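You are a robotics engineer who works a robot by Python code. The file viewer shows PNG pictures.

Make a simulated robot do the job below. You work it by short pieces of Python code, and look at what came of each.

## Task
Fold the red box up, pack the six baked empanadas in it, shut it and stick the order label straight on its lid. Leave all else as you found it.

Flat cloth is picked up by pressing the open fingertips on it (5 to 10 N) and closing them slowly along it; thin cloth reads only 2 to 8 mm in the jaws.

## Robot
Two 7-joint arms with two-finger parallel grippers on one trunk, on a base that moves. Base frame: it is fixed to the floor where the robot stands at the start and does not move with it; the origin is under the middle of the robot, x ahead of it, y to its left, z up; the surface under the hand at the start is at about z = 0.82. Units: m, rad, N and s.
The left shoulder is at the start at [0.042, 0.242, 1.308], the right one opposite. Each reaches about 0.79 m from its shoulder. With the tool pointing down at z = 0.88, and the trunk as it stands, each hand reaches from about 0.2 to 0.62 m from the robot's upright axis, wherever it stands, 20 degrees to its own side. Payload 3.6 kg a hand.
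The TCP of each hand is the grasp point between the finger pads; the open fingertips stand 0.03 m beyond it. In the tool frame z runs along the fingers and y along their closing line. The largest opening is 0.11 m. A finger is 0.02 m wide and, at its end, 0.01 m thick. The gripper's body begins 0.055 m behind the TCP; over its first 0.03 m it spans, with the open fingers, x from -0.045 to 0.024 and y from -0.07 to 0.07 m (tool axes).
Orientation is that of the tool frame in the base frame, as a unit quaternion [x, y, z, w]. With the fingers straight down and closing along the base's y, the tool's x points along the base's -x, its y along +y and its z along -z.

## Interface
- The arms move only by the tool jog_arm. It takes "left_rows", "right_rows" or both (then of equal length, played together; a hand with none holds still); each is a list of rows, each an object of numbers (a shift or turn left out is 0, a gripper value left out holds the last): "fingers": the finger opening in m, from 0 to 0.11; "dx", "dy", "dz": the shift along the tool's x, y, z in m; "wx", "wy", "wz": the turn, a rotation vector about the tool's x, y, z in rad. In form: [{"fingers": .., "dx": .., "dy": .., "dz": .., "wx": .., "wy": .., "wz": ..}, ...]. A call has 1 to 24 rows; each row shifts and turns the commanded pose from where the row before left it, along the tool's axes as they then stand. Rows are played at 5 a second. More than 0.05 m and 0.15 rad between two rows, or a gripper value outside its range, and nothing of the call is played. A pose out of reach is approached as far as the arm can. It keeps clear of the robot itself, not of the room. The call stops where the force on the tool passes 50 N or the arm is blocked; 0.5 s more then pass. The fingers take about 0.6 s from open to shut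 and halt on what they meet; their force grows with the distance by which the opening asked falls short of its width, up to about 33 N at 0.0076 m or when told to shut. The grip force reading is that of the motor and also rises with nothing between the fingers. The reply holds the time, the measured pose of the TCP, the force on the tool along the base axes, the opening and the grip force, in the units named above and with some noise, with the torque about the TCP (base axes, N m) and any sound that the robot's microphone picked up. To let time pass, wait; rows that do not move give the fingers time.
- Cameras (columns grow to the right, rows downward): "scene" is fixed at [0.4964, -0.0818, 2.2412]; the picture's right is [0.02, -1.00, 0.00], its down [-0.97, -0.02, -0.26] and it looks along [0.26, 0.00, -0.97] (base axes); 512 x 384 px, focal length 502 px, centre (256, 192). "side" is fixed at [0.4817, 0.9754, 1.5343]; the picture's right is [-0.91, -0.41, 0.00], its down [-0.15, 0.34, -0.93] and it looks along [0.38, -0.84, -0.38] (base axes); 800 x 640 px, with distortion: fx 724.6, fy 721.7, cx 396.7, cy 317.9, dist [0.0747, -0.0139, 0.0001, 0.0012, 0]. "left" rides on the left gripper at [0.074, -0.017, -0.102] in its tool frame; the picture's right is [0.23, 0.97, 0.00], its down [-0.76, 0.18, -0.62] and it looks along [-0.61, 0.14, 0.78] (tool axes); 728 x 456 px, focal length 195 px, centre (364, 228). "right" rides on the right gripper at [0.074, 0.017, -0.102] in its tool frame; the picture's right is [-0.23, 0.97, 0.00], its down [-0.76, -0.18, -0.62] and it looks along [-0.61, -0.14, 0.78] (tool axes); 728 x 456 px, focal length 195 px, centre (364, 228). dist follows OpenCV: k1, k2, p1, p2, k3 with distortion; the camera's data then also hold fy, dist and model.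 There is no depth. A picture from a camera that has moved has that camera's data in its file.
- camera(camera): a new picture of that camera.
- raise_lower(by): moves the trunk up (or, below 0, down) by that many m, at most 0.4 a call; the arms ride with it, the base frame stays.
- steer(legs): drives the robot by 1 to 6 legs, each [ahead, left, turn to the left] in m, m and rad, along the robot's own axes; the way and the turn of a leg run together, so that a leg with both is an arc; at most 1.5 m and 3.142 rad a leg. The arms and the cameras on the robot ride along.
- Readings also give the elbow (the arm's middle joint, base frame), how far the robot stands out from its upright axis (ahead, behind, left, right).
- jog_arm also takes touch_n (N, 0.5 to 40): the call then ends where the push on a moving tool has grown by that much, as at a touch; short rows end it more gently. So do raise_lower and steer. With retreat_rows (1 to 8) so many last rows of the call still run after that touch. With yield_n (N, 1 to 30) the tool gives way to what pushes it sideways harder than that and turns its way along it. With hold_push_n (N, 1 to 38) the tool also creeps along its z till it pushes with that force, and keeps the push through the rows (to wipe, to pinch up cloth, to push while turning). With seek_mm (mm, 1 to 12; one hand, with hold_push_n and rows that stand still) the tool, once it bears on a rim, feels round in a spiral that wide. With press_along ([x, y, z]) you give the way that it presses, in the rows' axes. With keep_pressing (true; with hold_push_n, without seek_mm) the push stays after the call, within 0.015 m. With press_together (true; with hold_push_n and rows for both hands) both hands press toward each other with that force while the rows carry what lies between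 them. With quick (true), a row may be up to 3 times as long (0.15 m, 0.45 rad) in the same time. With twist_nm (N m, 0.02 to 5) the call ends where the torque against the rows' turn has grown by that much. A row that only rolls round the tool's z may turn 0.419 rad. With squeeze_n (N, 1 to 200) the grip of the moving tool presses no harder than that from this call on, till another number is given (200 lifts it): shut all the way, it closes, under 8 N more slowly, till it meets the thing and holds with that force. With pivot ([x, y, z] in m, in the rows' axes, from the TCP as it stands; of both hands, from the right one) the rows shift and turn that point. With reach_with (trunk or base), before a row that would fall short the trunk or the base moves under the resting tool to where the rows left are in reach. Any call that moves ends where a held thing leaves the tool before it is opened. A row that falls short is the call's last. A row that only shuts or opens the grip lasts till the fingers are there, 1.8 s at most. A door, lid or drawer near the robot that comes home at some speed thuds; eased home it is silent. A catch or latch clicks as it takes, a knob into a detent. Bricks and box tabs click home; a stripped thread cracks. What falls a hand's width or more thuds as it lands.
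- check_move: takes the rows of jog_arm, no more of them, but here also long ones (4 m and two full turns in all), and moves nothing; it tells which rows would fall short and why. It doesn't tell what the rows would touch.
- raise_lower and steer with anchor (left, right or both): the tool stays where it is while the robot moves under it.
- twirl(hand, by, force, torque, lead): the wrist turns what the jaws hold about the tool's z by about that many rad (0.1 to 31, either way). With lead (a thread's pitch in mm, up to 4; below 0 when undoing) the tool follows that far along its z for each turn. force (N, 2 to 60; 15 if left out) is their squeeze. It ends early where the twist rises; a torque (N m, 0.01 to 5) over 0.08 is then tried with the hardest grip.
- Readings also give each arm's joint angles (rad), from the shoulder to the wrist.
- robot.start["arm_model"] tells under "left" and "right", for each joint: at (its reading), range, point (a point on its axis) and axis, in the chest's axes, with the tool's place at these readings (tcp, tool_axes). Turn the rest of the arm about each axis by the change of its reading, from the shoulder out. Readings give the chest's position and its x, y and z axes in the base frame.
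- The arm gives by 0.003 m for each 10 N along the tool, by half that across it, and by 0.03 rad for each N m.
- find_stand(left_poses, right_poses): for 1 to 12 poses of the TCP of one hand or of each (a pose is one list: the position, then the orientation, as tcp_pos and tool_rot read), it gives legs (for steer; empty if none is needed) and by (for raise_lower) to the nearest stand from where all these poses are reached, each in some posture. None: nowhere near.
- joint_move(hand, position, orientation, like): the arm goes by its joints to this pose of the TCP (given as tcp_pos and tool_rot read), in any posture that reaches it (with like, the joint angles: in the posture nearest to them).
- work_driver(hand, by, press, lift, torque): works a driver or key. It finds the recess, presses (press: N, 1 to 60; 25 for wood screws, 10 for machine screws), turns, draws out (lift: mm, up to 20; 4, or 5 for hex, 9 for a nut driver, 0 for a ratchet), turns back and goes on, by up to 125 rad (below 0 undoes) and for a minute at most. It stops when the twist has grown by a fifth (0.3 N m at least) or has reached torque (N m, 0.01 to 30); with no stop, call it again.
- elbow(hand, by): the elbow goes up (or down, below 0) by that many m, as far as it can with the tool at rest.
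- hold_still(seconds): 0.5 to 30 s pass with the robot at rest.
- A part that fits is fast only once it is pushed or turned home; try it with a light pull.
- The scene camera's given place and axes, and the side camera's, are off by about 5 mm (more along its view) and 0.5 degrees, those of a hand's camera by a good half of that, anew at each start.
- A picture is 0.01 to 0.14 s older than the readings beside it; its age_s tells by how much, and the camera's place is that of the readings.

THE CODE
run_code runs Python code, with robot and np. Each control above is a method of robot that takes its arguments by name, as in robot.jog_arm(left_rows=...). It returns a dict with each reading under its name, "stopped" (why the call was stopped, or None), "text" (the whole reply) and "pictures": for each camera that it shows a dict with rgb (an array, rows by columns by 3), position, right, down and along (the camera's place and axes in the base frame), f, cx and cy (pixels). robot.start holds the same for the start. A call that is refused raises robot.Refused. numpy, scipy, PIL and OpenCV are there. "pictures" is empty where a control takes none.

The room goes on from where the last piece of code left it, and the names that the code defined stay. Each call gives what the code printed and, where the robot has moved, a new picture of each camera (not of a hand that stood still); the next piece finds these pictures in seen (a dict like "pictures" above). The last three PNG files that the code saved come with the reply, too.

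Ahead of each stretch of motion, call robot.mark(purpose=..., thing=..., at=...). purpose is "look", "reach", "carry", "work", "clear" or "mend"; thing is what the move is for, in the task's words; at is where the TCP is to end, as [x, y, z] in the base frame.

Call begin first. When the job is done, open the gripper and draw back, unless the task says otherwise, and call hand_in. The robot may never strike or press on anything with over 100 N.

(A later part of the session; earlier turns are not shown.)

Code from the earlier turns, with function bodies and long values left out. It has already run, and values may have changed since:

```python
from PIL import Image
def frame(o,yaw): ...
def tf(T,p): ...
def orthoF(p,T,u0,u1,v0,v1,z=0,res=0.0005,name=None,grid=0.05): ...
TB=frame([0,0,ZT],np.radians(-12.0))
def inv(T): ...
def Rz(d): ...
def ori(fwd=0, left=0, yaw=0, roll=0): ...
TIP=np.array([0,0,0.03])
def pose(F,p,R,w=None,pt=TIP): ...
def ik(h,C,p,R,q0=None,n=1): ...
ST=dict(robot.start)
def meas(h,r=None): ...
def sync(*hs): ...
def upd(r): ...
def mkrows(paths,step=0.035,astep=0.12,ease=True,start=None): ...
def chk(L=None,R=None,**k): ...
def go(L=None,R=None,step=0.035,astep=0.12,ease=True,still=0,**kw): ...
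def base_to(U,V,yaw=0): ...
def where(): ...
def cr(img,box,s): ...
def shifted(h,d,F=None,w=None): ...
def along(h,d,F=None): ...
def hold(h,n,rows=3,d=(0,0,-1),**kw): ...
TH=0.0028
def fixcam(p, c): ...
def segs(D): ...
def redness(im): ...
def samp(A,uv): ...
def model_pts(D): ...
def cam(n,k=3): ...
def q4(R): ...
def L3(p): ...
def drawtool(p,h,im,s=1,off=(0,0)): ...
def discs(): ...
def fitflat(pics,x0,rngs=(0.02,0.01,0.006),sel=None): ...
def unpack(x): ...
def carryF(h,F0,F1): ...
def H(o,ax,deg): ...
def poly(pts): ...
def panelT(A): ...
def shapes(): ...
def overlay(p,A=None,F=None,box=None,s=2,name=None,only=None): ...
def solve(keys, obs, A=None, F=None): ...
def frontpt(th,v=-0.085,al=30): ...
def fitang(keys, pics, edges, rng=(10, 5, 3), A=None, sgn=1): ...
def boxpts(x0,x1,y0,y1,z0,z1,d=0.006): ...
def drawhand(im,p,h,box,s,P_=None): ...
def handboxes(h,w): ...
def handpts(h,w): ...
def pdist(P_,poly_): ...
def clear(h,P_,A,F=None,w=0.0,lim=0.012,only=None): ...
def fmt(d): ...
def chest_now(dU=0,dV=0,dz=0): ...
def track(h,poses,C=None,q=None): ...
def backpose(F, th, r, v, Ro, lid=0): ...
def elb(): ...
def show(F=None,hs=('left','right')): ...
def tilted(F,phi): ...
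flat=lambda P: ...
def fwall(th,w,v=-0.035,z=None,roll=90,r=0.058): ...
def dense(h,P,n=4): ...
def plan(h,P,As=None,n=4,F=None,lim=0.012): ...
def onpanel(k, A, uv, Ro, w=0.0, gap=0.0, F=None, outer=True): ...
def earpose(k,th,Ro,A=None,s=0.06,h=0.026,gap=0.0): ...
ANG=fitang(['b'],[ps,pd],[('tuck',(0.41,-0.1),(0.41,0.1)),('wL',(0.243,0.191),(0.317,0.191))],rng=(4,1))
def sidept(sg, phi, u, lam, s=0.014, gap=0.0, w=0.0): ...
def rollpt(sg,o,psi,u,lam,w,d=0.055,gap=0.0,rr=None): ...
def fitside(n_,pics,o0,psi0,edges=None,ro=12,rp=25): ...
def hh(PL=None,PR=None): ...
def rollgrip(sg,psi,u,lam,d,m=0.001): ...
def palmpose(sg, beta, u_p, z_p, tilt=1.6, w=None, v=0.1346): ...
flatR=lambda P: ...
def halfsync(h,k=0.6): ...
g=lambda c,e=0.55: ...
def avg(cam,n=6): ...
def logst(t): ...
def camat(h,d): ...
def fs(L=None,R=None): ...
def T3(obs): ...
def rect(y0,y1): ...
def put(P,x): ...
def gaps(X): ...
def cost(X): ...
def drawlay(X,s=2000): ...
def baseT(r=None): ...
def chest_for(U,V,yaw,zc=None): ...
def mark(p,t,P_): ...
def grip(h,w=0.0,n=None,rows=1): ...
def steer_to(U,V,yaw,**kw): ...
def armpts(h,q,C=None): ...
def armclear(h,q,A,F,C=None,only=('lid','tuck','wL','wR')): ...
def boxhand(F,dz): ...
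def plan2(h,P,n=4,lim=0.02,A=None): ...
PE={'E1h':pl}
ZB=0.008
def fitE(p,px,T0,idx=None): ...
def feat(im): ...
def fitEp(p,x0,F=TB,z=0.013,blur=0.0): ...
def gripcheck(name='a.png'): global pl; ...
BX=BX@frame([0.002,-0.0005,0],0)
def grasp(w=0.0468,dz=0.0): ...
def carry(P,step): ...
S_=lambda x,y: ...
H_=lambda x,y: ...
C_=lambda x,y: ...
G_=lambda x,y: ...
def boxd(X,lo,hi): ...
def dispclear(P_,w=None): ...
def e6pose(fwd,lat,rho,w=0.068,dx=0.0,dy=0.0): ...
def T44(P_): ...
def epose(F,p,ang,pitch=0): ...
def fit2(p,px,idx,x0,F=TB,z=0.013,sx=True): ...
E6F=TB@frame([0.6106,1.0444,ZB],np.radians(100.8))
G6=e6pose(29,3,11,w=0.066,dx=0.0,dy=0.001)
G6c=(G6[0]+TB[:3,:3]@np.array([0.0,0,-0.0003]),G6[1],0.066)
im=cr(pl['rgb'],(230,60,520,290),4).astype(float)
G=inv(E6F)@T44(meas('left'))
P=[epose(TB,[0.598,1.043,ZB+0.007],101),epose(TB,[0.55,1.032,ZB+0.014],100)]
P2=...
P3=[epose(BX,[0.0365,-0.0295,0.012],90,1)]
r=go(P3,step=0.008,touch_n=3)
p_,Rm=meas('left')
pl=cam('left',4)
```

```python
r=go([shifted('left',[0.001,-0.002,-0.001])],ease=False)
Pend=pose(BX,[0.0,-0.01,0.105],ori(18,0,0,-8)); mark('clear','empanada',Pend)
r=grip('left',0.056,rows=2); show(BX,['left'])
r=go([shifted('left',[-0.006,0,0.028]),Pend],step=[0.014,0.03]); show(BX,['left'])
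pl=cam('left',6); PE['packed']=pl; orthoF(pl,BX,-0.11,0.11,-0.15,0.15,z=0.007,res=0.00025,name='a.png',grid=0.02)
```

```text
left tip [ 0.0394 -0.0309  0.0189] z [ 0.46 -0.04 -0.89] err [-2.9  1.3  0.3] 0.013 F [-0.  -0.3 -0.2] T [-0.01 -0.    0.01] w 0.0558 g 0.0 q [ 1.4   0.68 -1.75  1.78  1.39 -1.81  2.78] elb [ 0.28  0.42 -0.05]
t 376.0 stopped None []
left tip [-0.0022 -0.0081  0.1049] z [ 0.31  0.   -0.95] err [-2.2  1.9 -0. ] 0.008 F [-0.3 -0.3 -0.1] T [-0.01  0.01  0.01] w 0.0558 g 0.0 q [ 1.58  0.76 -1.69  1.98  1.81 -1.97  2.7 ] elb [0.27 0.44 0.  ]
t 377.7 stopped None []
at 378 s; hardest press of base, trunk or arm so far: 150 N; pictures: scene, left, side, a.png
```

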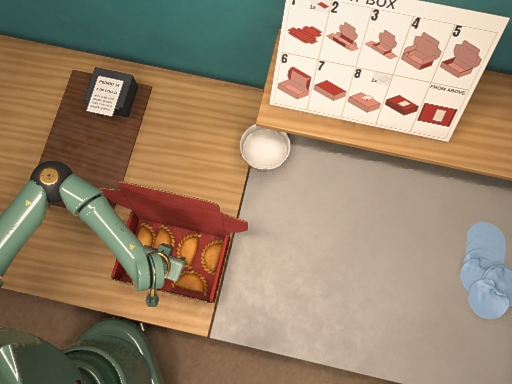

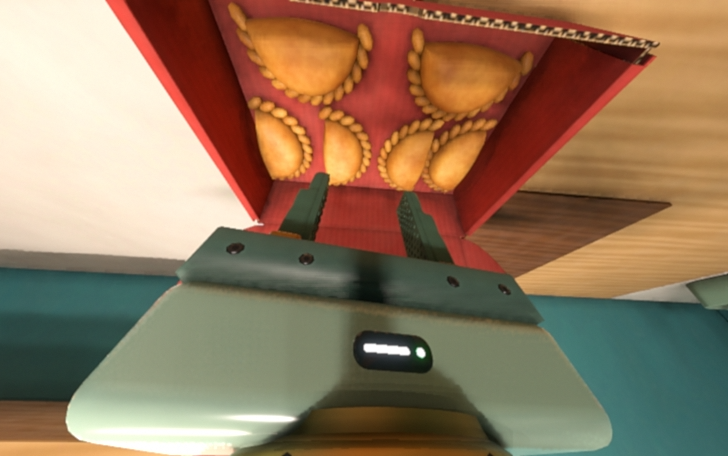

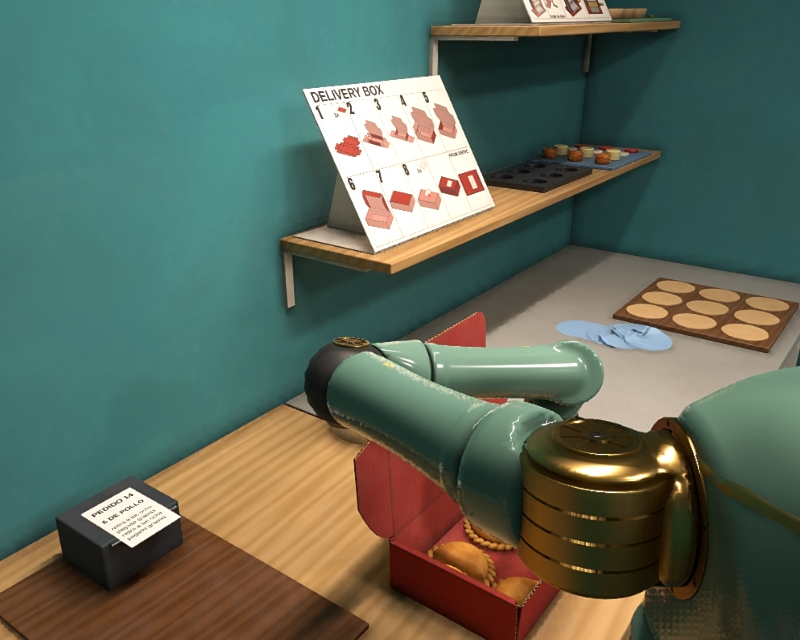

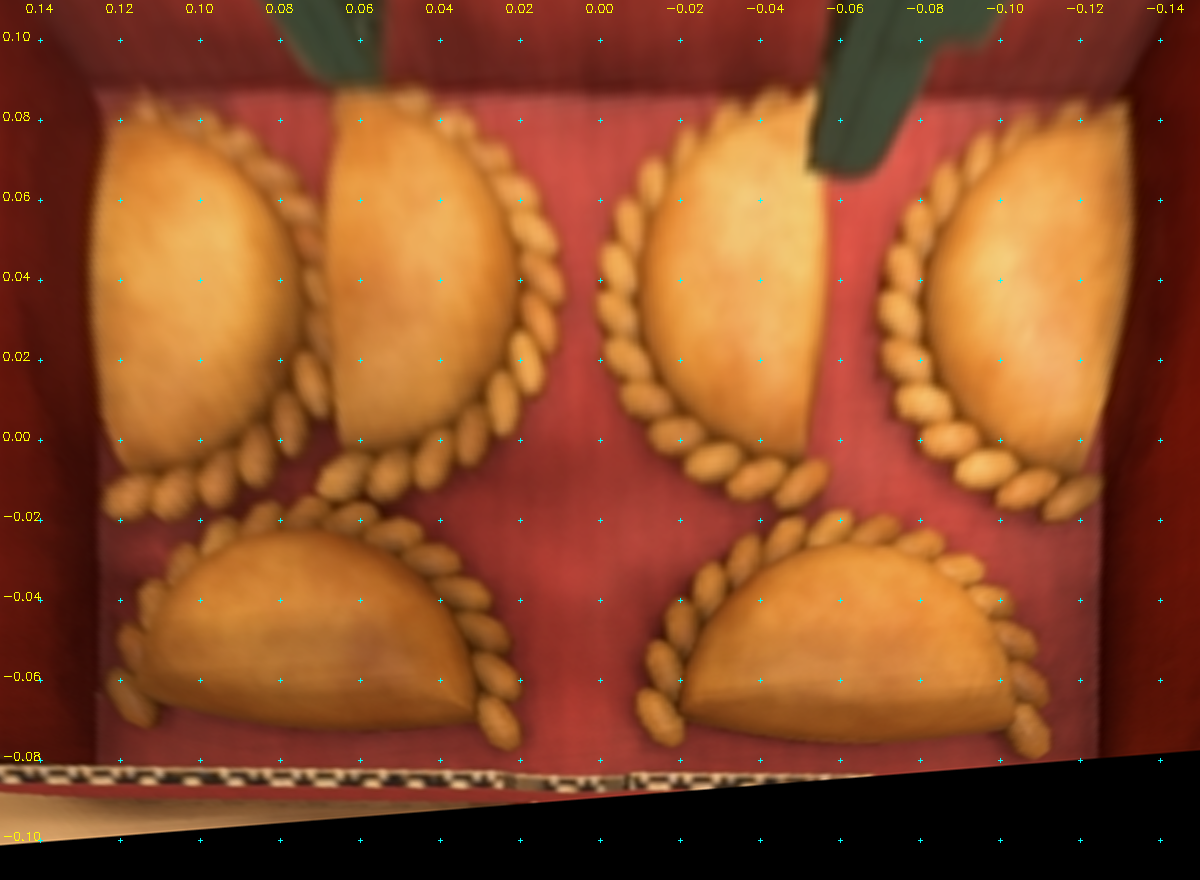

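```python
def wingpose(h,A,d=0.04,s=0.135,lean=12,w=None,F=None,back=0.0):
    F=BX if F is None else F; sg=1 if h=='left' else -1; T=F@panelT(A)['wL' if h=='left' else 'wR']
    sh,dh=T[:3,0],sg*T[:3,1]; l=np.radians(lean); z=-sh*np.cos(l)-dh*np.sin(l); x=dh*np.cos(l)-sh*np.sin(l); Rm=np.c_[x,np.cross(z,x),z]
    c=tf(T,[0.164+s,sg*(0.127+d),TH/2])-back*z; return (c-Rm@TIP,Rm,w)
def AA(wing=0,alpha=None,tuck=0,b=None):
    A=dict(ANG); A['wL']=A['wR']=wing; A['tuck']=tuck
    if b is not None: A['b']=b
    if alpha is not None: A['lid']=180-alpha-A['b']
    return A
seq=[(AA(0),0.05),(AA(0),0),(AA(30),0),(AA(60),0),(AA(96),0),(AA(96,80),0),(AA(96,65),0),(AA(96,50),0),(AA(96,40),0),(AA(96,33),0),(AA(96,33),0.04)]
for U in (-0.30,-0.33):
  C=chest_for(U,0.615,0)
  for h in ('left','right'):
    q=np.array(ST[h+'_joint angles']); q=np.array([1.6,0.8,-1.7,1.2,2.0,-1.6,0.3]) if h=='left' else np.array([1.6,0.8,-1.7,1.2,2.0,-1.6,0.3]); print(U,h)
    for A,bk in seq:
        P_=wingpose(h,A,back=bk,w=0.003); e,q,el=ik(h,C,P_[0],P_[1],q); wr=tf(inv(TB),P_[0]-0.19*P_[1][:,2])
        print('  ',A['wL'],round(180-A['b']-A['lid']),'%.4f'%e,np.round(q,2),'elb',np.round(tf(inv(C),el),2),'wrist',np.round(wr-[U,0.615,0],2),{k:round(v*1000) for k,v in clear(h,P_,A,lim=0.012).items() if k not in('fin:wL','fin:wR')})
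```

```text
-0.3 left
   0 96 0.0000 [ 1.82  0.4  -1.53  0.9   2.55 -2.09 -0.31] elb [0.31 0.34 0.07] wrist [0.62 0.22 0.47] {}
   0 96 0.0001 [ 1.73  0.42 -1.52  0.98  2.43 -1.96 -0.34] elb [0.31 0.34 0.05] wrist [0.62 0.21 0.42] {}
   30 96 0.0000 [ 1.8   0.54 -1.64  1.29  2.33 -1.75  0.24] elb [0.3  0.38 0.06] wrist [0.58 0.2  0.43] {}
   60 96 0.0001 [ 1.91  0.54 -1.78  1.45  2.26 -1.62  0.86] elb [0.29 0.38 0.09] wrist [0.55 0.17 0.43] {}
   96 96 0.0000 [ 2.03  0.4  -1.96  1.46  2.28 -1.58  1.56] elb [0.29 0.34 0.12] wrist [0.53 0.12 0.43] {}
   96 80 0.0000 [ 2.12  0.51 -2.04  1.91  1.83 -1.36  1.91] elb [0.27 0.37 0.14] wrist [0.44 0.12 0.41] {}
   96 65 0.0000 [ 2.12  0.51 -2.16  2.22  1.37 -1.41  2.4 ] elb [0.27 0.37 0.13] wrist [0.36 0.12 0.36] {}
   96 50 0.0000 [ 1.99  0.41 -2.3   2.37  1.05 -1.77  2.92] elb [0.3  0.34 0.1 ] wrist [0.29 0.12 0.29] {}
   96 40 0.0000 [ 1.62  0.49 -2.18  2.37  0.88 -2.2   3.  ] elb [ 0.31  0.37 -0.  ] wrist [0.26 0.12 0.24] {}
   96 33 0.0000 [ 1.42  0.51 -2.15  2.32  0.69 -2.34  3.  ] elb [ 0.3   0.37 -0.06] wrist [0.24 0.12 0.19] {}
   96 33 0.0000 [ 1.25  0.55 -2.03  2.44  0.73 -2.58  3.  ] elb [ 0.28  0.38 -0.1 ] wrist [0.21 0.12 0.21] {}
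-0.3 right
   0 96 0.0000 [ 1.82  0.4  -1.53  0.9   2.55 -2.09 -0.31] elb [ 0.31 -0.34  0.07] wrist [ 0.62 -0.22  0.47] {}
   0 96 0.0001 [ 1.73  0.42 -1.52  0.98  2.43 -1.96 -0.34] elb [ 0.31 -0.34  0.05] wrist [ 0.62 -0.21  0.42] {}
   30 96 0.0000 [ 1.8   0.54 -1.64  1.29  2.33 -1.75  0.24] elb [ 0.3  -0.38  0.06] wrist [ 0.58 -0.2   0.43] {}
   60 96 0.0001 [ 1.91  0.54 -1.78  1.45  2.25 -1.63  0.86] elb [ 0.29 -0.38  0.09] wrist [ 0.55 -0.17  0.43] {}
   96 96 0.0000 [ 2.03  0.4  -1.96  1.46  2.27 -1.58  1.56] elb [ 0.29 -0.34  0.12] wrist [ 0.53 -0.12  0.43] {}
   96 80 0.0000 [ 2.11  0.51 -2.04  1.91  1.83 -1.36  1.91] elb [ 0.27 -0.37  0.14] wrist [ 0.44 -0.12  0.41] {}
   96 65 0.0000 [ 2.12  0.51 -2.16  2.22  1.37 -1.41  2.4 ] elb [ 0.27 -0.37  0.13] wrist [ 0.36 -0.12  0.36] {}
   96 50 0.0000 [ 1.99  0.41 -2.29  2.38  1.05 -1.77  2.91] elb [ 0.3  -0.35  0.1 ] wrist [ 0.29 -0.12  0.29] {}
   96 40 0.0000 [ 1.63  0.49 -2.18  2.37  0.88 -2.2   3.  ] elb [ 0.31 -0.37 -0.  ] wrist [ 0.26 -0.12  0.24] {}
   96 33 0.0000 [ 1.42  0.51 -2.15  2.32  0.68 -2.34  3.  ] elb [ 0.3  -0.37 -0.06] wrist [ 0.24 -0.12  0.19] {}
   96 33 0.0000 [ 1.25  0.55 -2.03  2.44  0.72 -2.57  3.  ] elb [ 0.28 -0.38 -0.1 ] wrist [ 0.21 -0.12  0.21] {}
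-0.33 left
   0 96 0.0001 [ 1.81  0.21 -1.5   0.51  2.53 -2.17 -0.47] elb [0.32 0.28 0.08] wrist [0.65 0.22 0.47] {}
   0 96 0.0000 [ 1.73  0.27 -1.51  0.66  2.44 -2.02 -0.48] elb [0.32 0.3  0.05] wrist [0.65 0.21 0.42] {}
   30 96 0.0001 [ 1.79  0.44 -1.64  1.08  2.36 -1.78  0.15] elb [0.31 0.35 0.06] wrist [0.61 0.2  0.43] {}
   60 96 0.0001 [ 1.89  0.46 -1.78  1.28  2.28 -1.64  0.76] elb [0.3  0.35 0.09] wrist [0.58 0.17 0.43] {}
   96 96 0.0000 [ 2.    0.33 -1.96  1.29  2.31 -1.6   1.46] elb [0.3  0.32 0.12] wrist [0.56 0.12 0.43] {}
   96 80 0.0000 [ 2.1   0.47 -2.05  1.78  1.85 -1.33  1.8 ] elb [0.28 0.36 0.13] wrist [0.47 0.12 0.41] {}
   96 65 0.0000 [ 2.11  0.49 -2.17  2.11  1.37 -1.33  2.29] elb [0.27 0.37 0.13] wrist [0.39 0.12 0.36] {}
   96 50 0.0000 [ 1.99  0.43 -2.28  2.28  1.01 -1.65  2.8 ] elb [0.29 0.35 0.1 ] wrist [0.32 0.12 0.29] {}
   96 40 0.0000 [ 1.78  0.42 -2.29  2.29  0.85 -2.    3.  ] elb [0.31 0.35 0.04] wrist [0.29 0.12 0.24] {}
   96 33 0.0000 [ 1.54  0.47 -2.22  2.25  0.68 -2.19  2.99] elb [ 0.31  0.36 -0.03] wrist [0.27 0.12 0.19] {}
   96 33 0.0000 [ 1.41  0.53 -2.1   2.37  0.73 -2.41  3.  ] elb [ 0.3   0.38 -0.06] wrist [0.24 0.12 0.21] {}
-0.33 right
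   0 96 0.0001 [ 1.81  0.21 -1.5   0.5   2.53 -2.17 -0.47] elb [ 0.32 -0.28  0.08] wrist [ 0.65 -0.22  0.47] {}
   0 96 0.0000 [ 1.73  0.27 -1.51  0.66  2.44 -2.02 -0.48] elb [ 0.32 -0.3   0.05] wrist [ 0.65 -0.21  0.42] {}
   30 96 0.0001 [ 1.79  0.44 -1.64  1.08  2.36 -1.78  0.14] elb [ 0.31 -0.35  0.06] wrist [ 0.61 -0.2   0.43] {}
   60 96 0.0001 [ 1.89  0.46 -1.78  1.28  2.28 -1.64  0.76] elb [ 0.3  -0.36  0.09] wrist [ 0.58 -0.17  0.43] {}
   96 96 0.0000 [ 2.    0.34 -1.96  1.29  2.3  -1.6   1.46] elb [ 0.3  -0.32  0.12] wrist [ 0.56 -0.12  0.43] {}
   96 80 0.0000 [ 2.1   0.48 -2.05  1.78  1.85 -1.33  1.8 ] elb [ 0.28 -0.36  0.13] wrist [ 0.47 -0.12  0.41] {}
   96 65 0.0000 [ 2.11  0.5  -2.17  2.11  1.36 -1.33  2.29] elb [ 0.27 -0.37  0.13] wrist [ 0.39 -0.12  0.36] {}
   96 50 0.0000 [ 1.99  0.43 -2.28  2.28  1.   -1.65  2.79] elb [ 0.29 -0.35  0.1 ] wrist [ 0.32 -0.12  0.29] {}
   96 40 0.0000 [ 1.78  0.42 -2.3   2.29  0.85 -1.99  3.  ] elb [ 0.31 -0.35  0.04] wrist [ 0.29 -0.12  0.24] {}
   96 33 0.0000 [ 1.54  0.48 -2.22  2.25  0.68 -2.18  2.99] elb [ 0.31 -0.36 -0.03] wrist [ 0.27 -0.12  0.19] {}
   96 33 0.0000 [ 1.41  0.53 -2.11  2.37  0.73 -2.41  3.  ] elb [ 0.3  -0.38 -0.06] wrist [ 0.24 -0.12  0.21] {}
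at 378 s; hardest press of base, trunk or arm so far: 150 N; pictures: none, as the robot has not moved
```

```python
WG=dict(d=0.046,s=0.128,lean=5)
seq=[(AA(0),0.045),(AA(0),0),(AA(50),0),(AA(96),0),(AA(96,80),0),(AA(96,65),0),(AA(96,50),0),(AA(96,42),0),(AA(96,34),0),(AA(96,34),0.04)]
for zc in (1.22,1.28,1.34):
  for U in (-0.31,-0.33):
    C=chest_for(U,0.615,0,zc); h='left'; q=np.array([1.6,0.8,-1.7,1.2,2.0,-1.6,0.3]); print(zc,U)
    for i,(A,bk) in enumerate(seq):
        P_=wingpose(h,A,back=bk,w=0.003,**WG); e,q,el=ik(h,C,P_[0],P_[1],q); wr=tf(inv(TB),P_[0]-0.19*P_[1][:,2])
        if i in (0,1,3,6,7,8,9): print('  ',A['wL'],round(180-A['b']-A['lid']),'%.4f'%e,np.round(q,2),'elb',np.round(tf(inv(C),el),2),'wrist',np.round(wr-[U,0.615,0],2),{k:round(v*1000) for k,v in clear(h,P_,A,lim=0.012).items() if k not in('fin:wL','fin:wR')})
```

```text
1.22 -0.31
   0 96 0.0000 [ 1.8   0.3  -1.56  0.79  2.48 -2.13 -0.32] elb [0.32 0.31 0.07] wrist [0.63 0.2  0.47] {}
   0 96 0.0001 [ 1.73  0.33 -1.56  0.87  2.38 -2.02 -0.34] elb [0.32 0.32 0.05] wrist [0.63 0.19 0.42] {}
   96 96 0.0000 [ 1.98  0.33 -1.97  1.29  2.43 -1.66  1.47] elb [0.3  0.32 0.11] wrist [0.56 0.12 0.43] {'body:tuck': 8}
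   96 50 0.0000 [ 1.99  0.44 -2.27  2.29  1.07 -1.56  2.72] elb [0.29 0.36 0.1 ] wrist [0.32 0.12 0.3 ] {'body:tuck': 8}
   96 42 0.0000 [ 1.89  0.39 -2.34  2.32  0.93 -1.79  2.96] elb [0.31 0.34 0.07] wrist [0.29 0.12 0.26] {'body:tuck': 8}
   96 34 0.0001 [ 1.63  0.45 -2.26  2.29  0.79 -2.07  3.  ] elb [ 0.31  0.36 -0.  ] wrist [0.27 0.12 0.22] {'body:tuck': 8}
   96 34 0.0000 [ 1.49  0.52 -2.12  2.43  0.87 -2.32  3.  ] elb [ 0.3   0.38 -0.04] wrist [0.24 0.12 0.24] {}
1.22 -0.33
   0 96 0.0000 [ 1.8   0.16 -1.54  0.49  2.46 -2.18 -0.45] elb [0.32 0.26 0.07] wrist [0.65 0.2  0.47] {}
   0 96 0.0000 [ 1.72  0.22 -1.56  0.63  2.38 -2.05 -0.46] elb [0.33 0.28 0.05] wrist [0.65 0.19 0.42] {}
   96 96 0.0000 [ 1.95  0.29 -1.95  1.16  2.44 -1.7   1.41] elb [0.31 0.3  0.1 ] wrist [0.58 0.12 0.43] {'body:tuck': 8}
   96 50 0.0000 [ 1.98  0.46 -2.26  2.22  1.06 -1.5   2.64] elb [0.29 0.36 0.1 ] wrist [0.34 0.12 0.3 ] {'body:tuck': 8}
   96 42 0.0000 [ 1.88  0.41 -2.32  2.26  0.9  -1.71  2.87] elb [0.31 0.35 0.07] wrist [0.31 0.12 0.26] {'body:tuck': 8}
   96 34 0.0000 [ 1.71  0.41 -2.32  2.24  0.78 -1.95  3.  ] elb [0.31 0.35 0.02] wrist [0.29 0.12 0.22] {'body:tuck': 8}
   96 34 0.0000 [ 1.6   0.49 -2.19  2.38  0.86 -2.19  3.  ] elb [ 0.31  0.37 -0.01] wrist [0.26 0.12 0.24] {}
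1.28 -0.31
   0 96 0.0001 [ 1.66  0.24 -1.55  0.66  2.35 -2.01 -0.47] elb [0.33 0.29 0.03] wrist [0.63 0.2  0.47] {}
   0 96 0.0001 [ 1.58  0.25 -1.56  0.7   2.27 -1.9  -0.51] elb [0.33 0.29 0.  ] wrist [0.63 0.19 0.42] {}
   96 96 0.0000 [ 1.79  0.31 -1.94  1.2   2.3  -1.59  1.41] elb [0.32 0.31 0.06] wrist [0.56 0.12 0.43] {'body:tuck': 8}
   96 50 0.0001 [ 1.73  0.46 -2.26  2.15  0.9  -1.55  2.68] elb [0.31 0.36 0.03] wrist [0.32 0.12 0.3 ] {'body:tuck': 8}
   96 42 0.0000 [ 1.62  0.42 -2.3   2.15  0.75 -1.75  2.86] elb [ 0.31  0.35 -0.01] wrist [0.29 0.12 0.26] {'body:tuck': 8}
   96 34 0.0001 [ 1.48  0.39 -2.34  2.1   0.63 -1.94  3.  ] elb [ 0.31  0.34 -0.05] wrist [0.27 0.12 0.22] {'body:tuck': 8}
   96 34 0.0001 [ 1.4   0.46 -2.25  2.24  0.67 -2.14  3.  ] elb [ 0.3   0.36 -0.07] wrist [0.24 0.12 0.24] {}
1.28 -0.33
   0 96 0.0025 [ 1.66  0.02 -1.52  0.19  2.31 -2.04 -0.7 ] elb [0.33 0.22 0.03] wrist [0.65 0.2  0.47] {}
   0 96 0.0004 [ 1.59  0.01 -1.55  0.19  2.27 -1.94 -0.75] elb [0.33 0.22 0.01] wrist [0.65 0.19 0.42] {}
   96 96 0.0381 [ 1.59 -0.21 -1.63  0.03  2.29 -2.03  1.03] elb [0.32 0.15 0.01] wrist [0.58 0.12 0.43] {'body:tuck': 8}
   96 50 0.2025 [ 1.34 -0.4  -1.57  0.03  1.42 -1.57  1.32] elb [ 0.29  0.09 -0.06] wrist [0.34 0.12 0.3 ] {'body:tuck': 8}
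   96 42 0.2186 [ 1.22 -0.4  -1.56  0.03  1.07 -1.36  1.48] elb [ 0.28  0.09 -0.09] wrist [0.31 0.12 0.26] {'body:tuck': 8}
   96 34 0.1961 [ 0.68 -0.4  -1.56  0.03 -0.5  -1.53  2.92] elb [ 0.19  0.09 -0.21] wrist [0.29 0.12 0.22] {'body:tuck': 8}
   96 34 0.2207 [ 0.62 -0.4  -1.43  0.03 -0.65 -1.68  3.  ] elb [ 0.18  0.09 -0.22] wrist [0.26 0.12 0.24] {}
1.34 -0.31
   0 96 0.0001 [ 1.52  0.04 -1.54  0.25  2.24 -1.9  -0.75] elb [ 0.33  0.23 -0.02] wrist [0.63 0.2  0.47] {}
   0 96 0.0011 [ 1.45  0.01 -1.56  0.19  2.19 -1.79 -0.83] elb [ 0.33  0.22 -0.04] wrist [0.63 0.19 0.42] {}
   96 96 0.0374 [ 1.44 -0.2  -1.65  0.03  2.2  -1.88  0.95] elb [ 0.32  0.15 -0.04] wrist [0.56 0.12 0.43] {'body:tuck': 8}
   96 50 0.1896 [ 1.12 -0.4  -1.56  0.03  1.09 -1.32  1.42] elb [ 0.27  0.09 -0.12] wrist [0.32 0.12 0.3 ] {'body:tuck': 8}
   96 42 0.1853 [ 0.67 -0.4  -1.56  0.03 -0.36 -1.31  2.67] elb [ 0.19  0.09 -0.22] wrist [0.29 0.12 0.26] {'body:tuck': 8}
   96 34 0.1631 [ 0.59 -0.4  -2.57  0.03  0.48 -1.45  2.93] elb [ 0.16  0.11 -0.25] wrist [0.27 0.12 0.22] {'body:tuck': 8}
   96 34 0.1863 [ 0.52 -0.4  -2.57  0.03  0.46 -1.63  3.  ] elb [ 0.14  0.11 -0.26] wrist [0.24 0.12 0.24] {}
1.34 -0.33
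   0 96 0.0171 [ 1.45  0.07 -1.07  0.33  1.79 -1.97 -0.69] elb [ 0.33  0.2  -0.  ] wrist [0.65 0.2  0.47] {}
   0 96 0.0190 [ 1.32  0.02 -0.6   0.33  1.29 -1.95 -0.76] elb [ 0.33  0.2  -0.02] wrist [0.65 0.19 0.42] {}
   96 96 0.0001 [ 1.07 -0.02 -0.5   0.87  1.28 -2.32  1.36] elb [ 0.31  0.22 -0.13] wrist [0.58 0.12 0.43] {'body:tuck': 8}
   96 50 0.0000 [ 0.39  0.38 -0.82  1.91  0.4  -1.61  1.49] elb [ 0.15  0.34 -0.27] wrist [0.34 0.12 0.3 ] {'body:tuck': 8}
   96 42 0.0000 [ 0.33  0.43 -0.9   1.89  0.12 -1.43  1.57] elb [ 0.13  0.35 -0.27] wrist [0.31 0.12 0.26] {'body:tuck': 8}
   96 34 0.0000 [ 0.27  0.44 -0.97  1.82 -0.19 -1.26  1.7 ] elb [ 0.11  0.35 -0.28] wrist [0.29 0.12 0.22] {'body:tuck': 8}
   96 34 0.0000 [ 0.19  0.47 -0.96  1.98 -0.18 -1.37  1.69] elb [ 0.09  0.36 -0.28] wrist [0.26 0.12 0.24] {}
at 378 s; hardest press of base, trunk or arm so far: 150 N; pictures: none, as the robot has not moved
```

```python
mark('reach','lid wings of the red box',wingpose('left',AA(0),**WG))
r=steer_to(-0.32,0.6145,0); show()
sync(); sc=cam('scene',6); sd=cam('side',6); pl=cam('left',4); pr=cam('right',4)
overlay(sc,box=(90,160,270,320),s=5,name='a.png'); overlay(sd,box=(330,290,620,640),s=3,name='b.png',only=['lid','tuck','wL','wR','b','oL','f']); overlay(pl,s=2,name='c.png',only=['lid','tuck','wL','wR','b','oL','f'])
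```

```text
base [-0.316  0.608] 0.1
left tip [0.1507 0.8402 0.106 ] z [ 0.18  0.25 -0.95] err [-6.4 -2.5  1.1] 0.013 F [ 0.7 -0.5  1.1] T [-0.01  0.04  0.  ] w 0.0558 g 0.1 q [ 1.59  0.76 -1.69  1.98  1.81 -1.97  2.7 ] elb [0.27 0.43 0.  ]
right tip [0.0421 0.3088 0.2   ] z [-0. -0. -1.] err [-7.1 -0.2  1.1] 0.005 F [0.7 0.1 0. ] T [-0.    0.01  0.05] w 0.04 g 0.1 q [ 1.12  1.17 -0.8   2.29  2.48 -2.41  0.9 ] elb [ 0.15 -0.52 -0.04]
t 380.7 stopped None []
at 381 s; hardest press of base, trunk or arm so far: 150 N; pictures: scene, right, left, side, a.png, b.png, c.png
```

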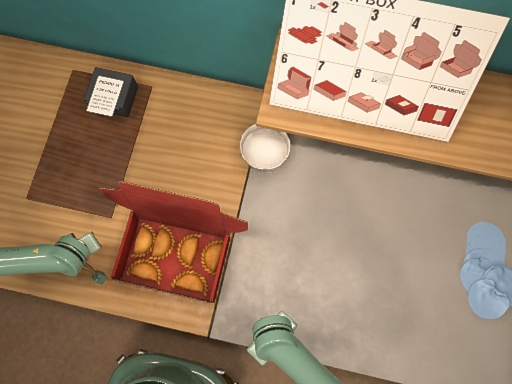

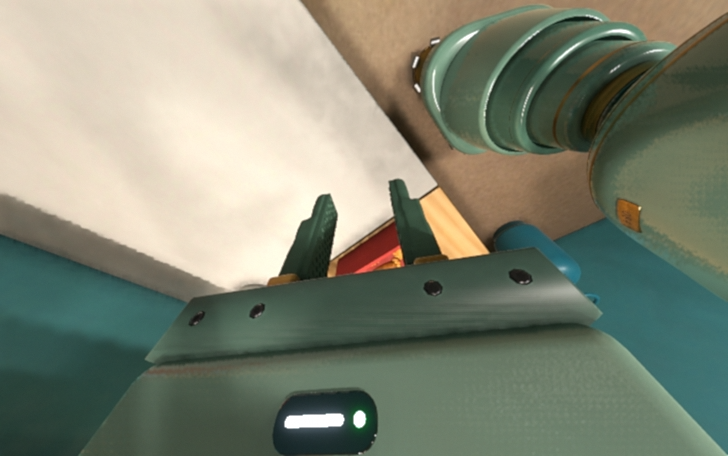

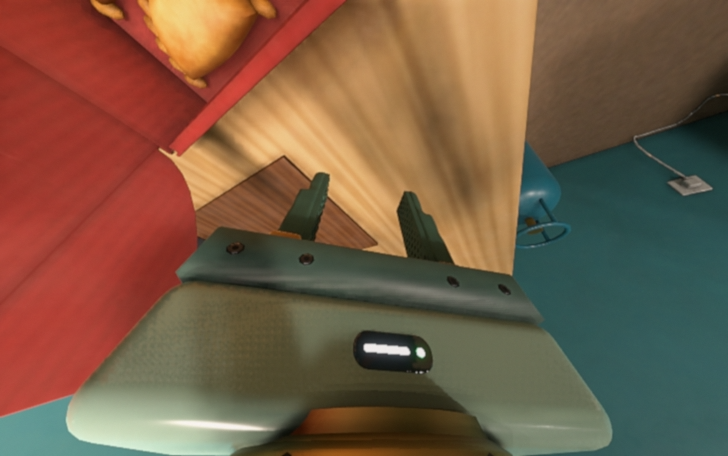

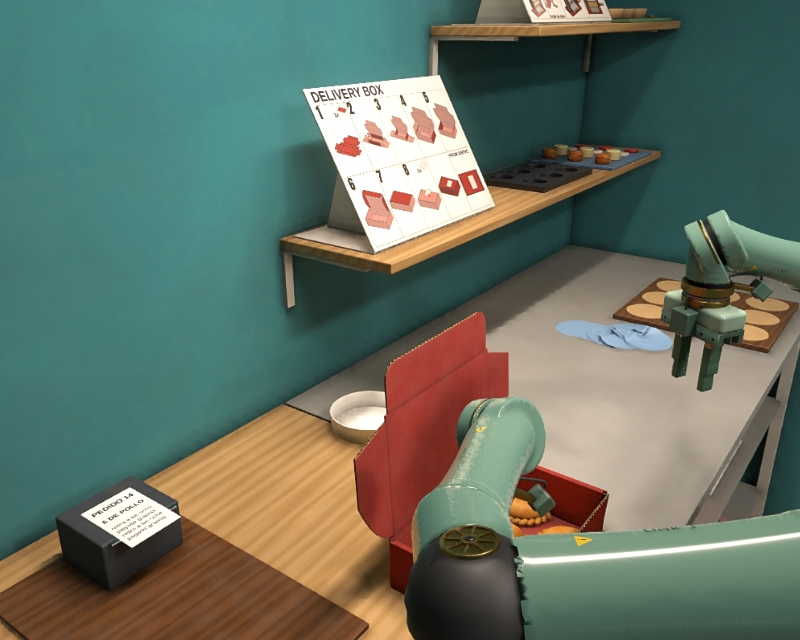

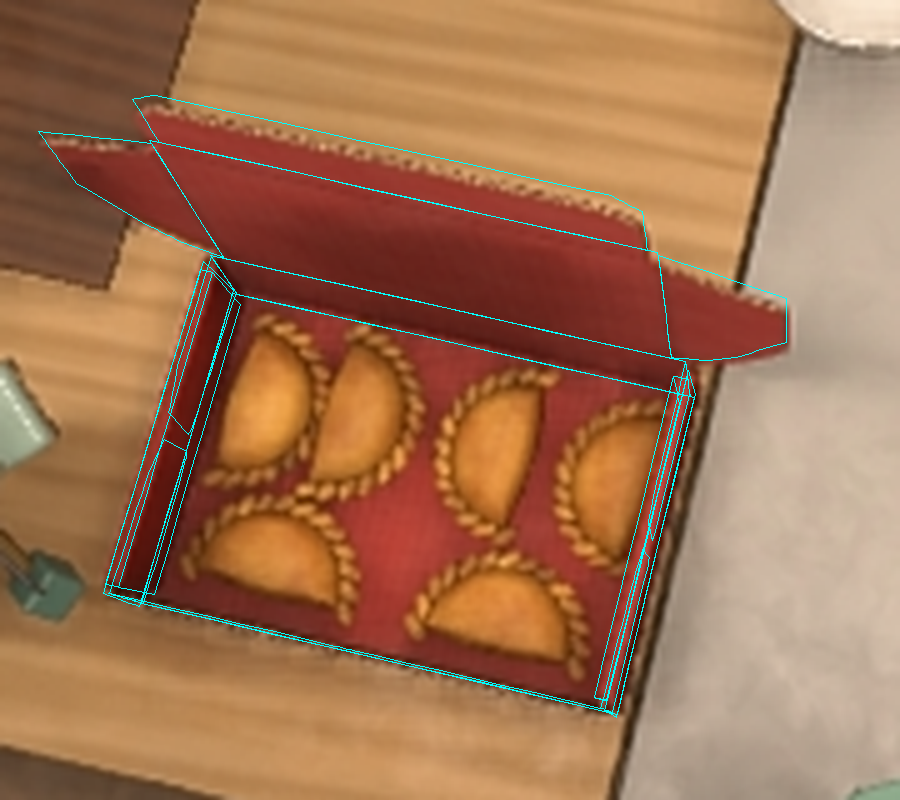

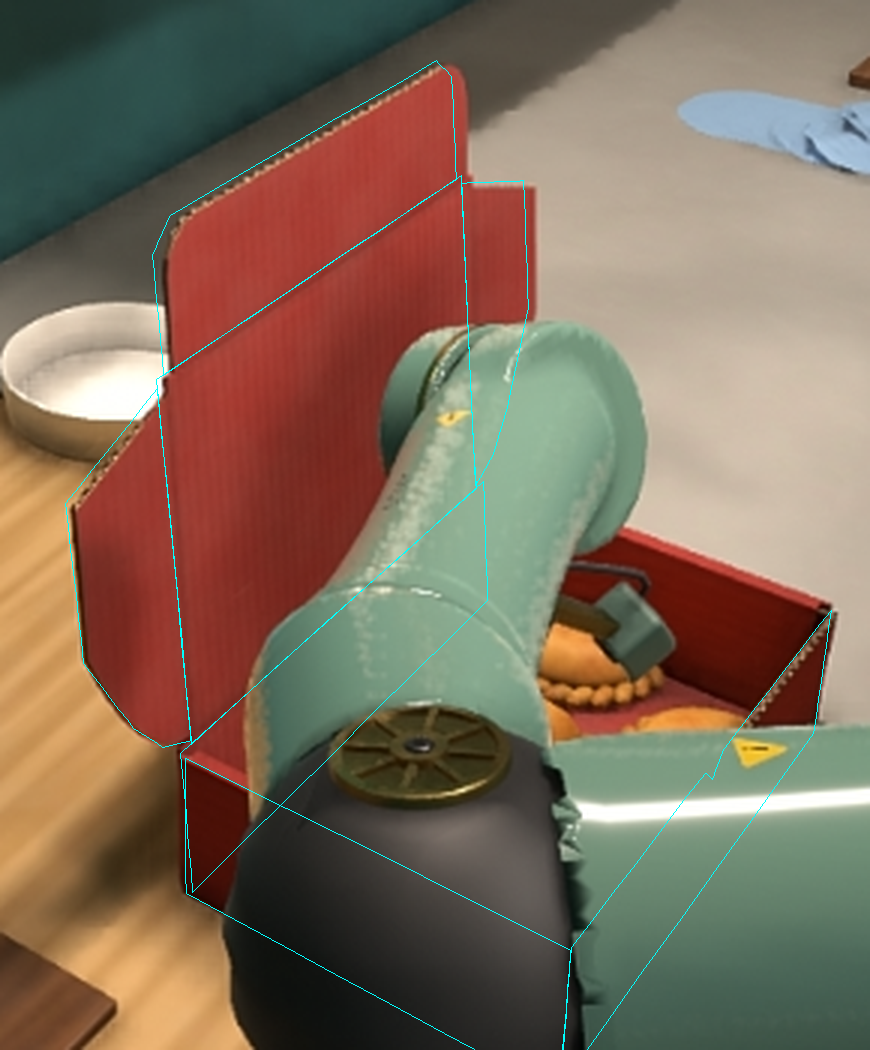

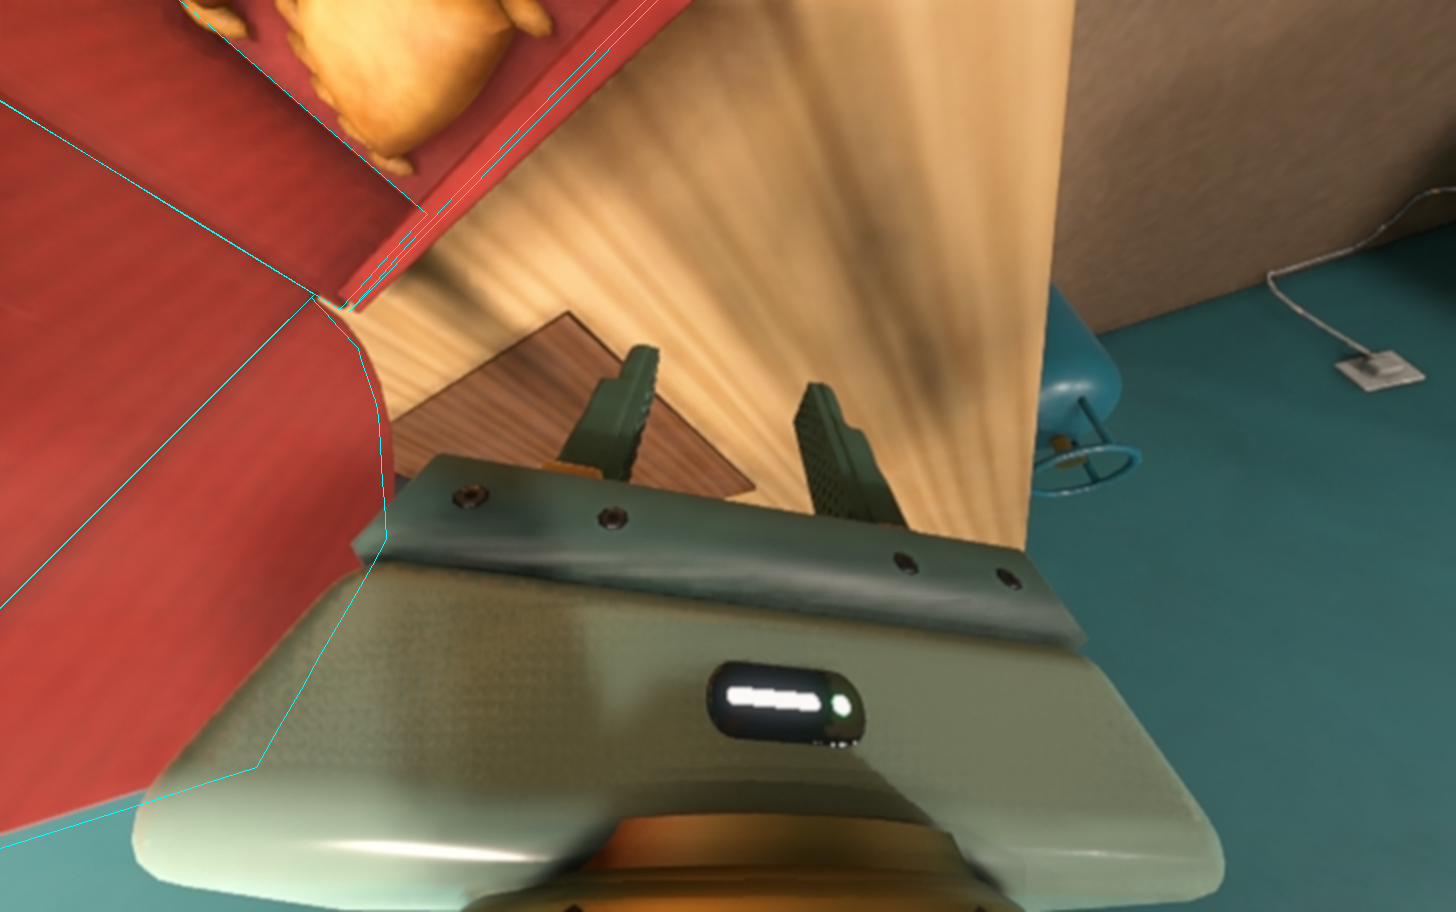

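```python
edges=[('tuck',(0.4105,-0.10),(0.4105,0.10)),('tuck',(0.35,0.122),(0.395,0.122)),('tuck',(0.35,-0.122),(0.395,-0.122)),('wL',(0.245,0.1907),(0.315,0.1907)),('wR',(0.27,-0.1907),(0.315,-0.1907)),('wL',(0.317,0.1907),(0.339,0.127)),('wR',(0.317,-0.1907),(0.339,-0.127))]
A=fitang(['lid','tuck','wL','wR'],[sd,sc],edges,rng=(2.5,1.5)); overlay(sd,A,box=(330,290,620,640),s=3,name='b.png',only=['lid','tuck','wL','wR','b'])
ANG['lid']=A['lid']
PLs=[pose(TB,[0.18,0.85,0.17],ori(5,6,0,5),0.04),pose(TB,[0.24,0.83,0.26],ori(0,0,0,-55)),wingpose('left',AA(0),back=0.055,**WG),wingpose('left',AA(0),back=0.0,**WG)]
PRs=[pose(TB,[0.11,0.34,0.235],ori(0,0,0,68),0.04),pose(TB,[0.23,0.40,0.275],ori(0,0,0,82)),wingpose('right',AA(0),back=0.055,**WG),wingpose('right',AA(0),back=0.0,**WG)]
sq=[AA(48),AA(96),AA(96,75),AA(96,55),AA(96,44),AA(96,34)]
PLa=PLs+[wingpose('left',a,w=0.003,**WG) for a in sq]; PRa=PRs+[wingpose('right',a,w=0.003,**WG) for a in sq]
plan('left',PLa,[None]*4+sq); plan('right',PRa,[None]*4+sq); chk(PLa,PRa)
```

```text
{'lid': 1.1, 'tuck': -0.2, 'wL': -0.8, 'wR': 3.4}
0 tip [-0.007  0.236  0.17 ] e 0.0000 [ 1.63  0.8  -1.5   1.82  2.08 -2.03  1.76] elb [0.26 0.45 0.02] {}
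1 tip [0.053 0.215 0.26 ] e 0.0001 [ 1.7   0.59 -1.29  1.37  2.39 -2.35  0.69] elb [0.29 0.39 0.04] {}
2 tip [0.111 0.178 0.258] e 0.0001 [ 1.65  0.27 -1.04  0.81  2.26 -2.49 -0.09] elb [0.32 0.3  0.04] {}
3 tip [0.107 0.173 0.203] e 0.0000 [ 1.52  0.29 -1.01  0.9   2.12 -2.38 -0.14] elb [0.33 0.31 0.  ] {}
4 tip [0.073 0.159 0.205] e 0.0000 [ 1.56  0.44 -1.22  1.26  2.19 -2.21  0.83] elb [0.31 0.35 0.01] {'fin:wL': 0}
5 tip [0.06  0.124 0.206] e 0.0000 [ 1.69  0.39 -1.44  1.31  2.21 -2.08  1.72] elb [0.32 0.33 0.04] {'fin:wL': 0, 'body:tuck': 8}
6 tip [0.02  0.124 0.187] e 0.0000 [ 1.61  0.59 -1.46  1.87  1.79 -1.89  1.98] elb [0.29 0.39 0.01] {'fin:wL': 0, 'body:tuck': 8}
7 tip [-0.014  0.124  0.154] e 0.0000 [ 1.46  0.67 -1.58  2.23  1.25 -1.91  2.29] elb [ 0.28  0.41 -0.03] {'fin:wL': 0, 'body:tuck': 8}
8 tip [-0.027  0.124  0.131] e 0.0000 [ 1.34  0.67 -1.68  2.31  0.91 -1.98  2.43] elb [ 0.27  0.41 -0.06] {'fin:wL': 0, 'body:tuck': 8}
9 tip [-0.034  0.124  0.109] e 0.0000 [ 1.23  0.66 -1.8   2.29  0.58 -2.03  2.53] elb [ 0.27  0.41 -0.09] {'fin:wL': 0, 'body:tuck': 8}
0 tip [-0.077 -0.274  0.235] e 0.0000 [ 1.37  0.94 -0.95  2.01  2.61 -2.6   0.89] elb [ 0.22 -0.48 -0.02] {}
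1 tip [ 0.043 -0.214  0.275] e 0.0001 [ 1.55  0.51 -0.98  1.4   2.61 -2.84  0.64] elb [ 0.3  -0.37  0.01] {}
2 tip [ 0.111 -0.178  0.258] e 0.0001 [ 1.54  0.15 -0.66  0.8   2.18 -2.86  0.15] elb [ 0.33 -0.27  0.01] {}
3 tip [ 0.107 -0.173  0.203] e 0.0000 [ 1.38  0.12 -0.53  0.89  1.96 -2.8   0.07] elb [ 0.33 -0.27 -0.03] {}
4 tip [ 0.073 -0.159  0.205] e 0.0000 [ 1.39  0.33 -0.87  1.25  2.16 -2.58  1.04] elb [ 0.32 -0.32 -0.04] {'fin:wR': 0}
5 tip [ 0.06  -0.124  0.206] e 0.0000 [ 1.51  0.32 -1.14  1.3   2.16 -2.38  1.89] elb [ 0.32 -0.32 -0.01] {'fin:wR': 0, 'body:tuck': 8}
6 tip [ 0.02  -0.124  0.187] e 0.0000 [ 1.34  0.5  -1.12  1.86  1.8  -2.25  2.07] elb [ 0.3  -0.37 -0.05] {'fin:wR': 0, 'body:tuck': 8}
7 tip [-0.014 -0.124  0.154] e 0.0000 [ 1.11  0.59 -1.2   2.22  1.24 -2.17  2.18] elb [ 0.27 -0.39 -0.11] {'fin:wR': 0, 'body:tuck': 8}
8 tip [-0.027 -0.124  0.131] e 0.0000 [ 1.    0.63 -1.33  2.3   0.83 -2.09  2.2 ] elb [ 0.25 -0.4  -0.14] {'fin:wR': 0, 'body:tuck': 8}
9 tip [-0.034 -0.124  0.109] e 0.0000 [ 0.93  0.65 -1.49  2.28  0.45 -1.99  2.26] elb [ 0.24 -0.41 -0.16] {'fin:wR': 0, 'body:tuck': 8}
check: every row is in reach
at 381 s; hardest press of base, trunk or arm so far: 150 N; pictures: scene, side, b.png
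```

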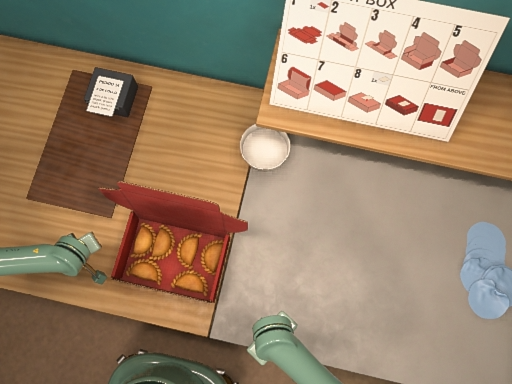

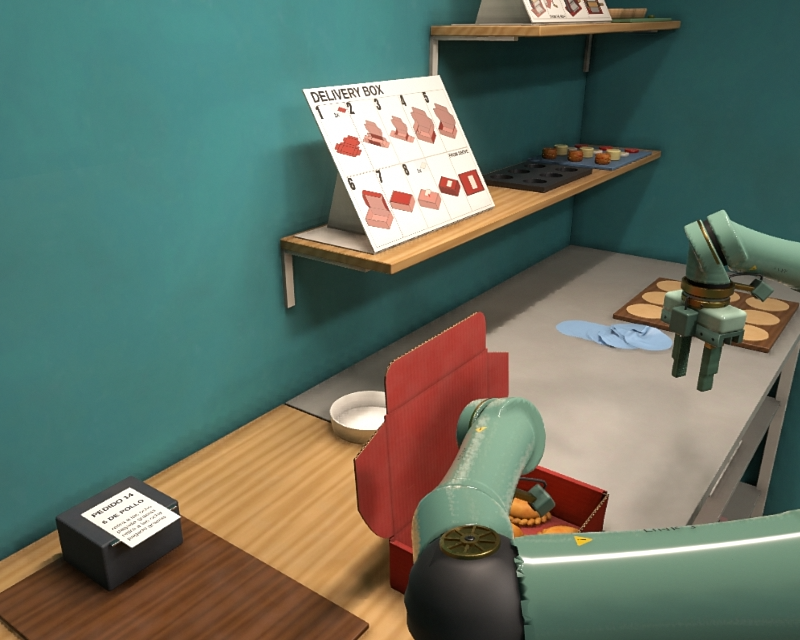

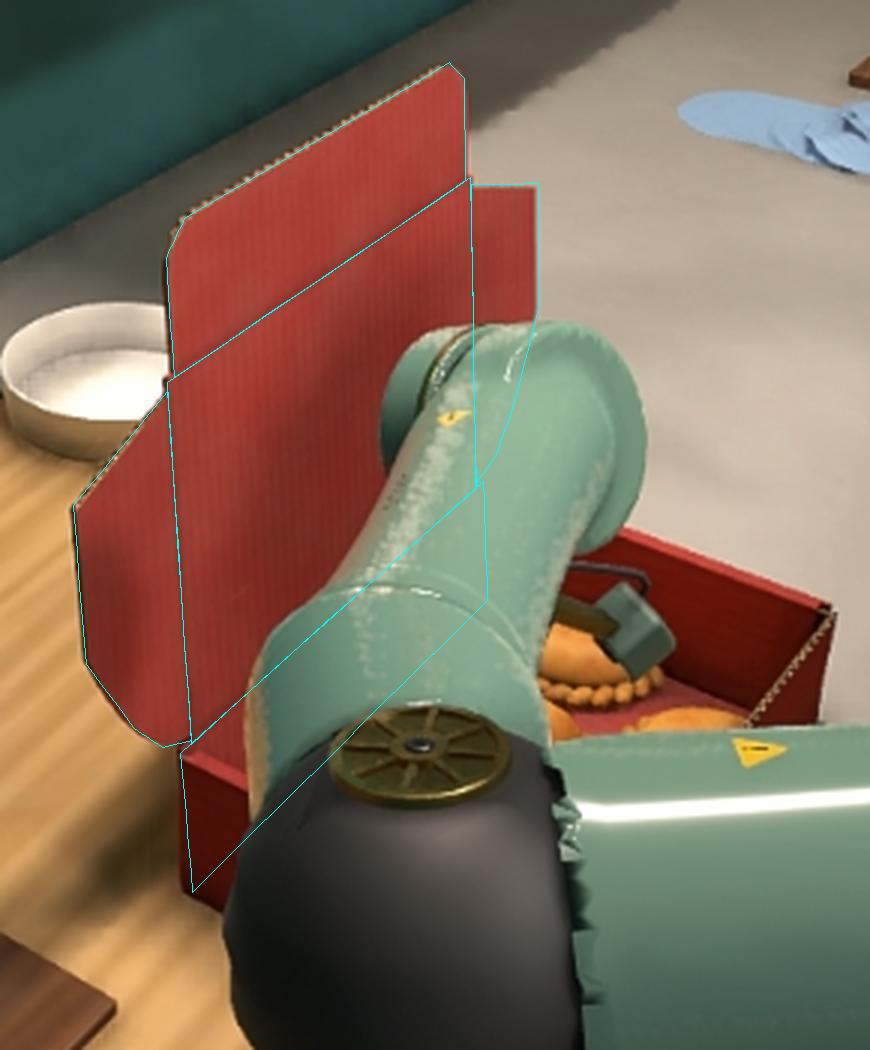

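```python
PLs=[pose(TB,[0.18,0.85,0.17],ori(8,6,0,5),0.04),pose(TB,[0.245,0.825,0.255],ori(6,0,0,-58)),wingpose('left',AA(0),back=0.052,**WG),wingpose('left',AA(0),back=0.0,**WG)]
PRs=[pose(TB,[0.12,0.34,0.23],ori(8,0,0,68),0.04),pose(TB,[0.24,0.405,0.265],ori(7,0,0,83)),wingpose('right',AA(0),back=0.052,**WG),wingpose('right',AA(0),back=0.0,**WG)]
plan('left',PLs,lim=0.02); plan('right',PRs,lim=0.02)
r=go(PLs,PRs,step=[0.04,0.04,0.03,0.018],astep=0.14,squeeze_n=200); show(BX)
pl=cam('left',4); pr=cam('right',4)
a=overlay(pl,box=(200,40,530,300),s=3,only=['wL','lid','tuck']); b=overlay(pr,box=(200,40,530,300),s=3,only=['wR','lid','tuck']); Image.fromarray(np.hstack([a,b])).save('a.png')
```

```text
0 tip [-0.007  0.236  0.17 ] e 0.0000 [ 1.62  0.82 -1.49  1.87  2.01 -1.99  1.77] elb [0.25 0.45 0.01] {}
1 tip [0.058 0.21  0.255] e 0.0000 [ 1.67  0.62 -1.26  1.47  2.24 -2.24  0.61] elb [0.29 0.4  0.03] {}
2 tip [0.111 0.178 0.255] e 0.0001 [ 1.67  0.28 -1.11  0.82  2.27 -2.43 -0.12] elb [0.32 0.3  0.04] {}
3 tip [0.107 0.173 0.203] e 0.0000 [ 1.55  0.31 -1.08  0.9   2.14 -2.32 -0.17] elb [0.32 0.31 0.01] {'fin:wL': 19, 'body:tuck': 15}
0 tip [-0.067 -0.274  0.23 ] e 0.0000 [ 1.25  0.94 -0.82  2.1   2.42 -2.54  0.83] elb [ 0.22 -0.48 -0.04] {}
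1 tip [ 0.053 -0.209  0.265] e 0.0001 [ 1.45  0.5  -0.86  1.51  2.39 -2.78  0.56] elb [ 0.3  -0.37 -0.02] {}
2 tip [ 0.111 -0.178  0.255] e 0.0001 [ 1.53  0.15 -0.65  0.81  2.17 -2.86  0.16] elb [ 0.33 -0.27  0.01] {}
3 tip [ 0.107 -0.173  0.203] e 0.0000 [ 1.38  0.12 -0.53  0.89  1.96 -2.8   0.08] elb [ 0.33 -0.27 -0.03] {'fin:wR': 19, 'body:tuck': 15}
left tip [0.1074 0.1719 0.2027] z [-0.07 -0.09 -0.99] err [ 0.1 -1.1 -0.5] 0.002 F [-0.5 -0.3  0.2] T [-0.01 -0.01  0.03] w 0.0398 g 0.0 q [ 1.55  0.3  -1.07  0.91  2.14 -2.34 -0.16] elb [0.32 0.31 0.01]
right tip [ 0.1057 -0.1717  0.2033] z [-0.07  0.09 -0.99] err [-1.7  1.3  0.1] 0.003 F [-0.2  0.8 -0.4] T [-0.02  0.03  0.01] w 0.04 g 0.0 q [ 1.51  0.27 -0.98  0.91  2.11 -2.4  -0.11] elb [ 0.33 -0.3  -0.  ]
t 385.6 stopped None []
at 386 s; hardest press of base, trunk or arm so far: 150 N; pictures: scene, right, left, side, a.png
```

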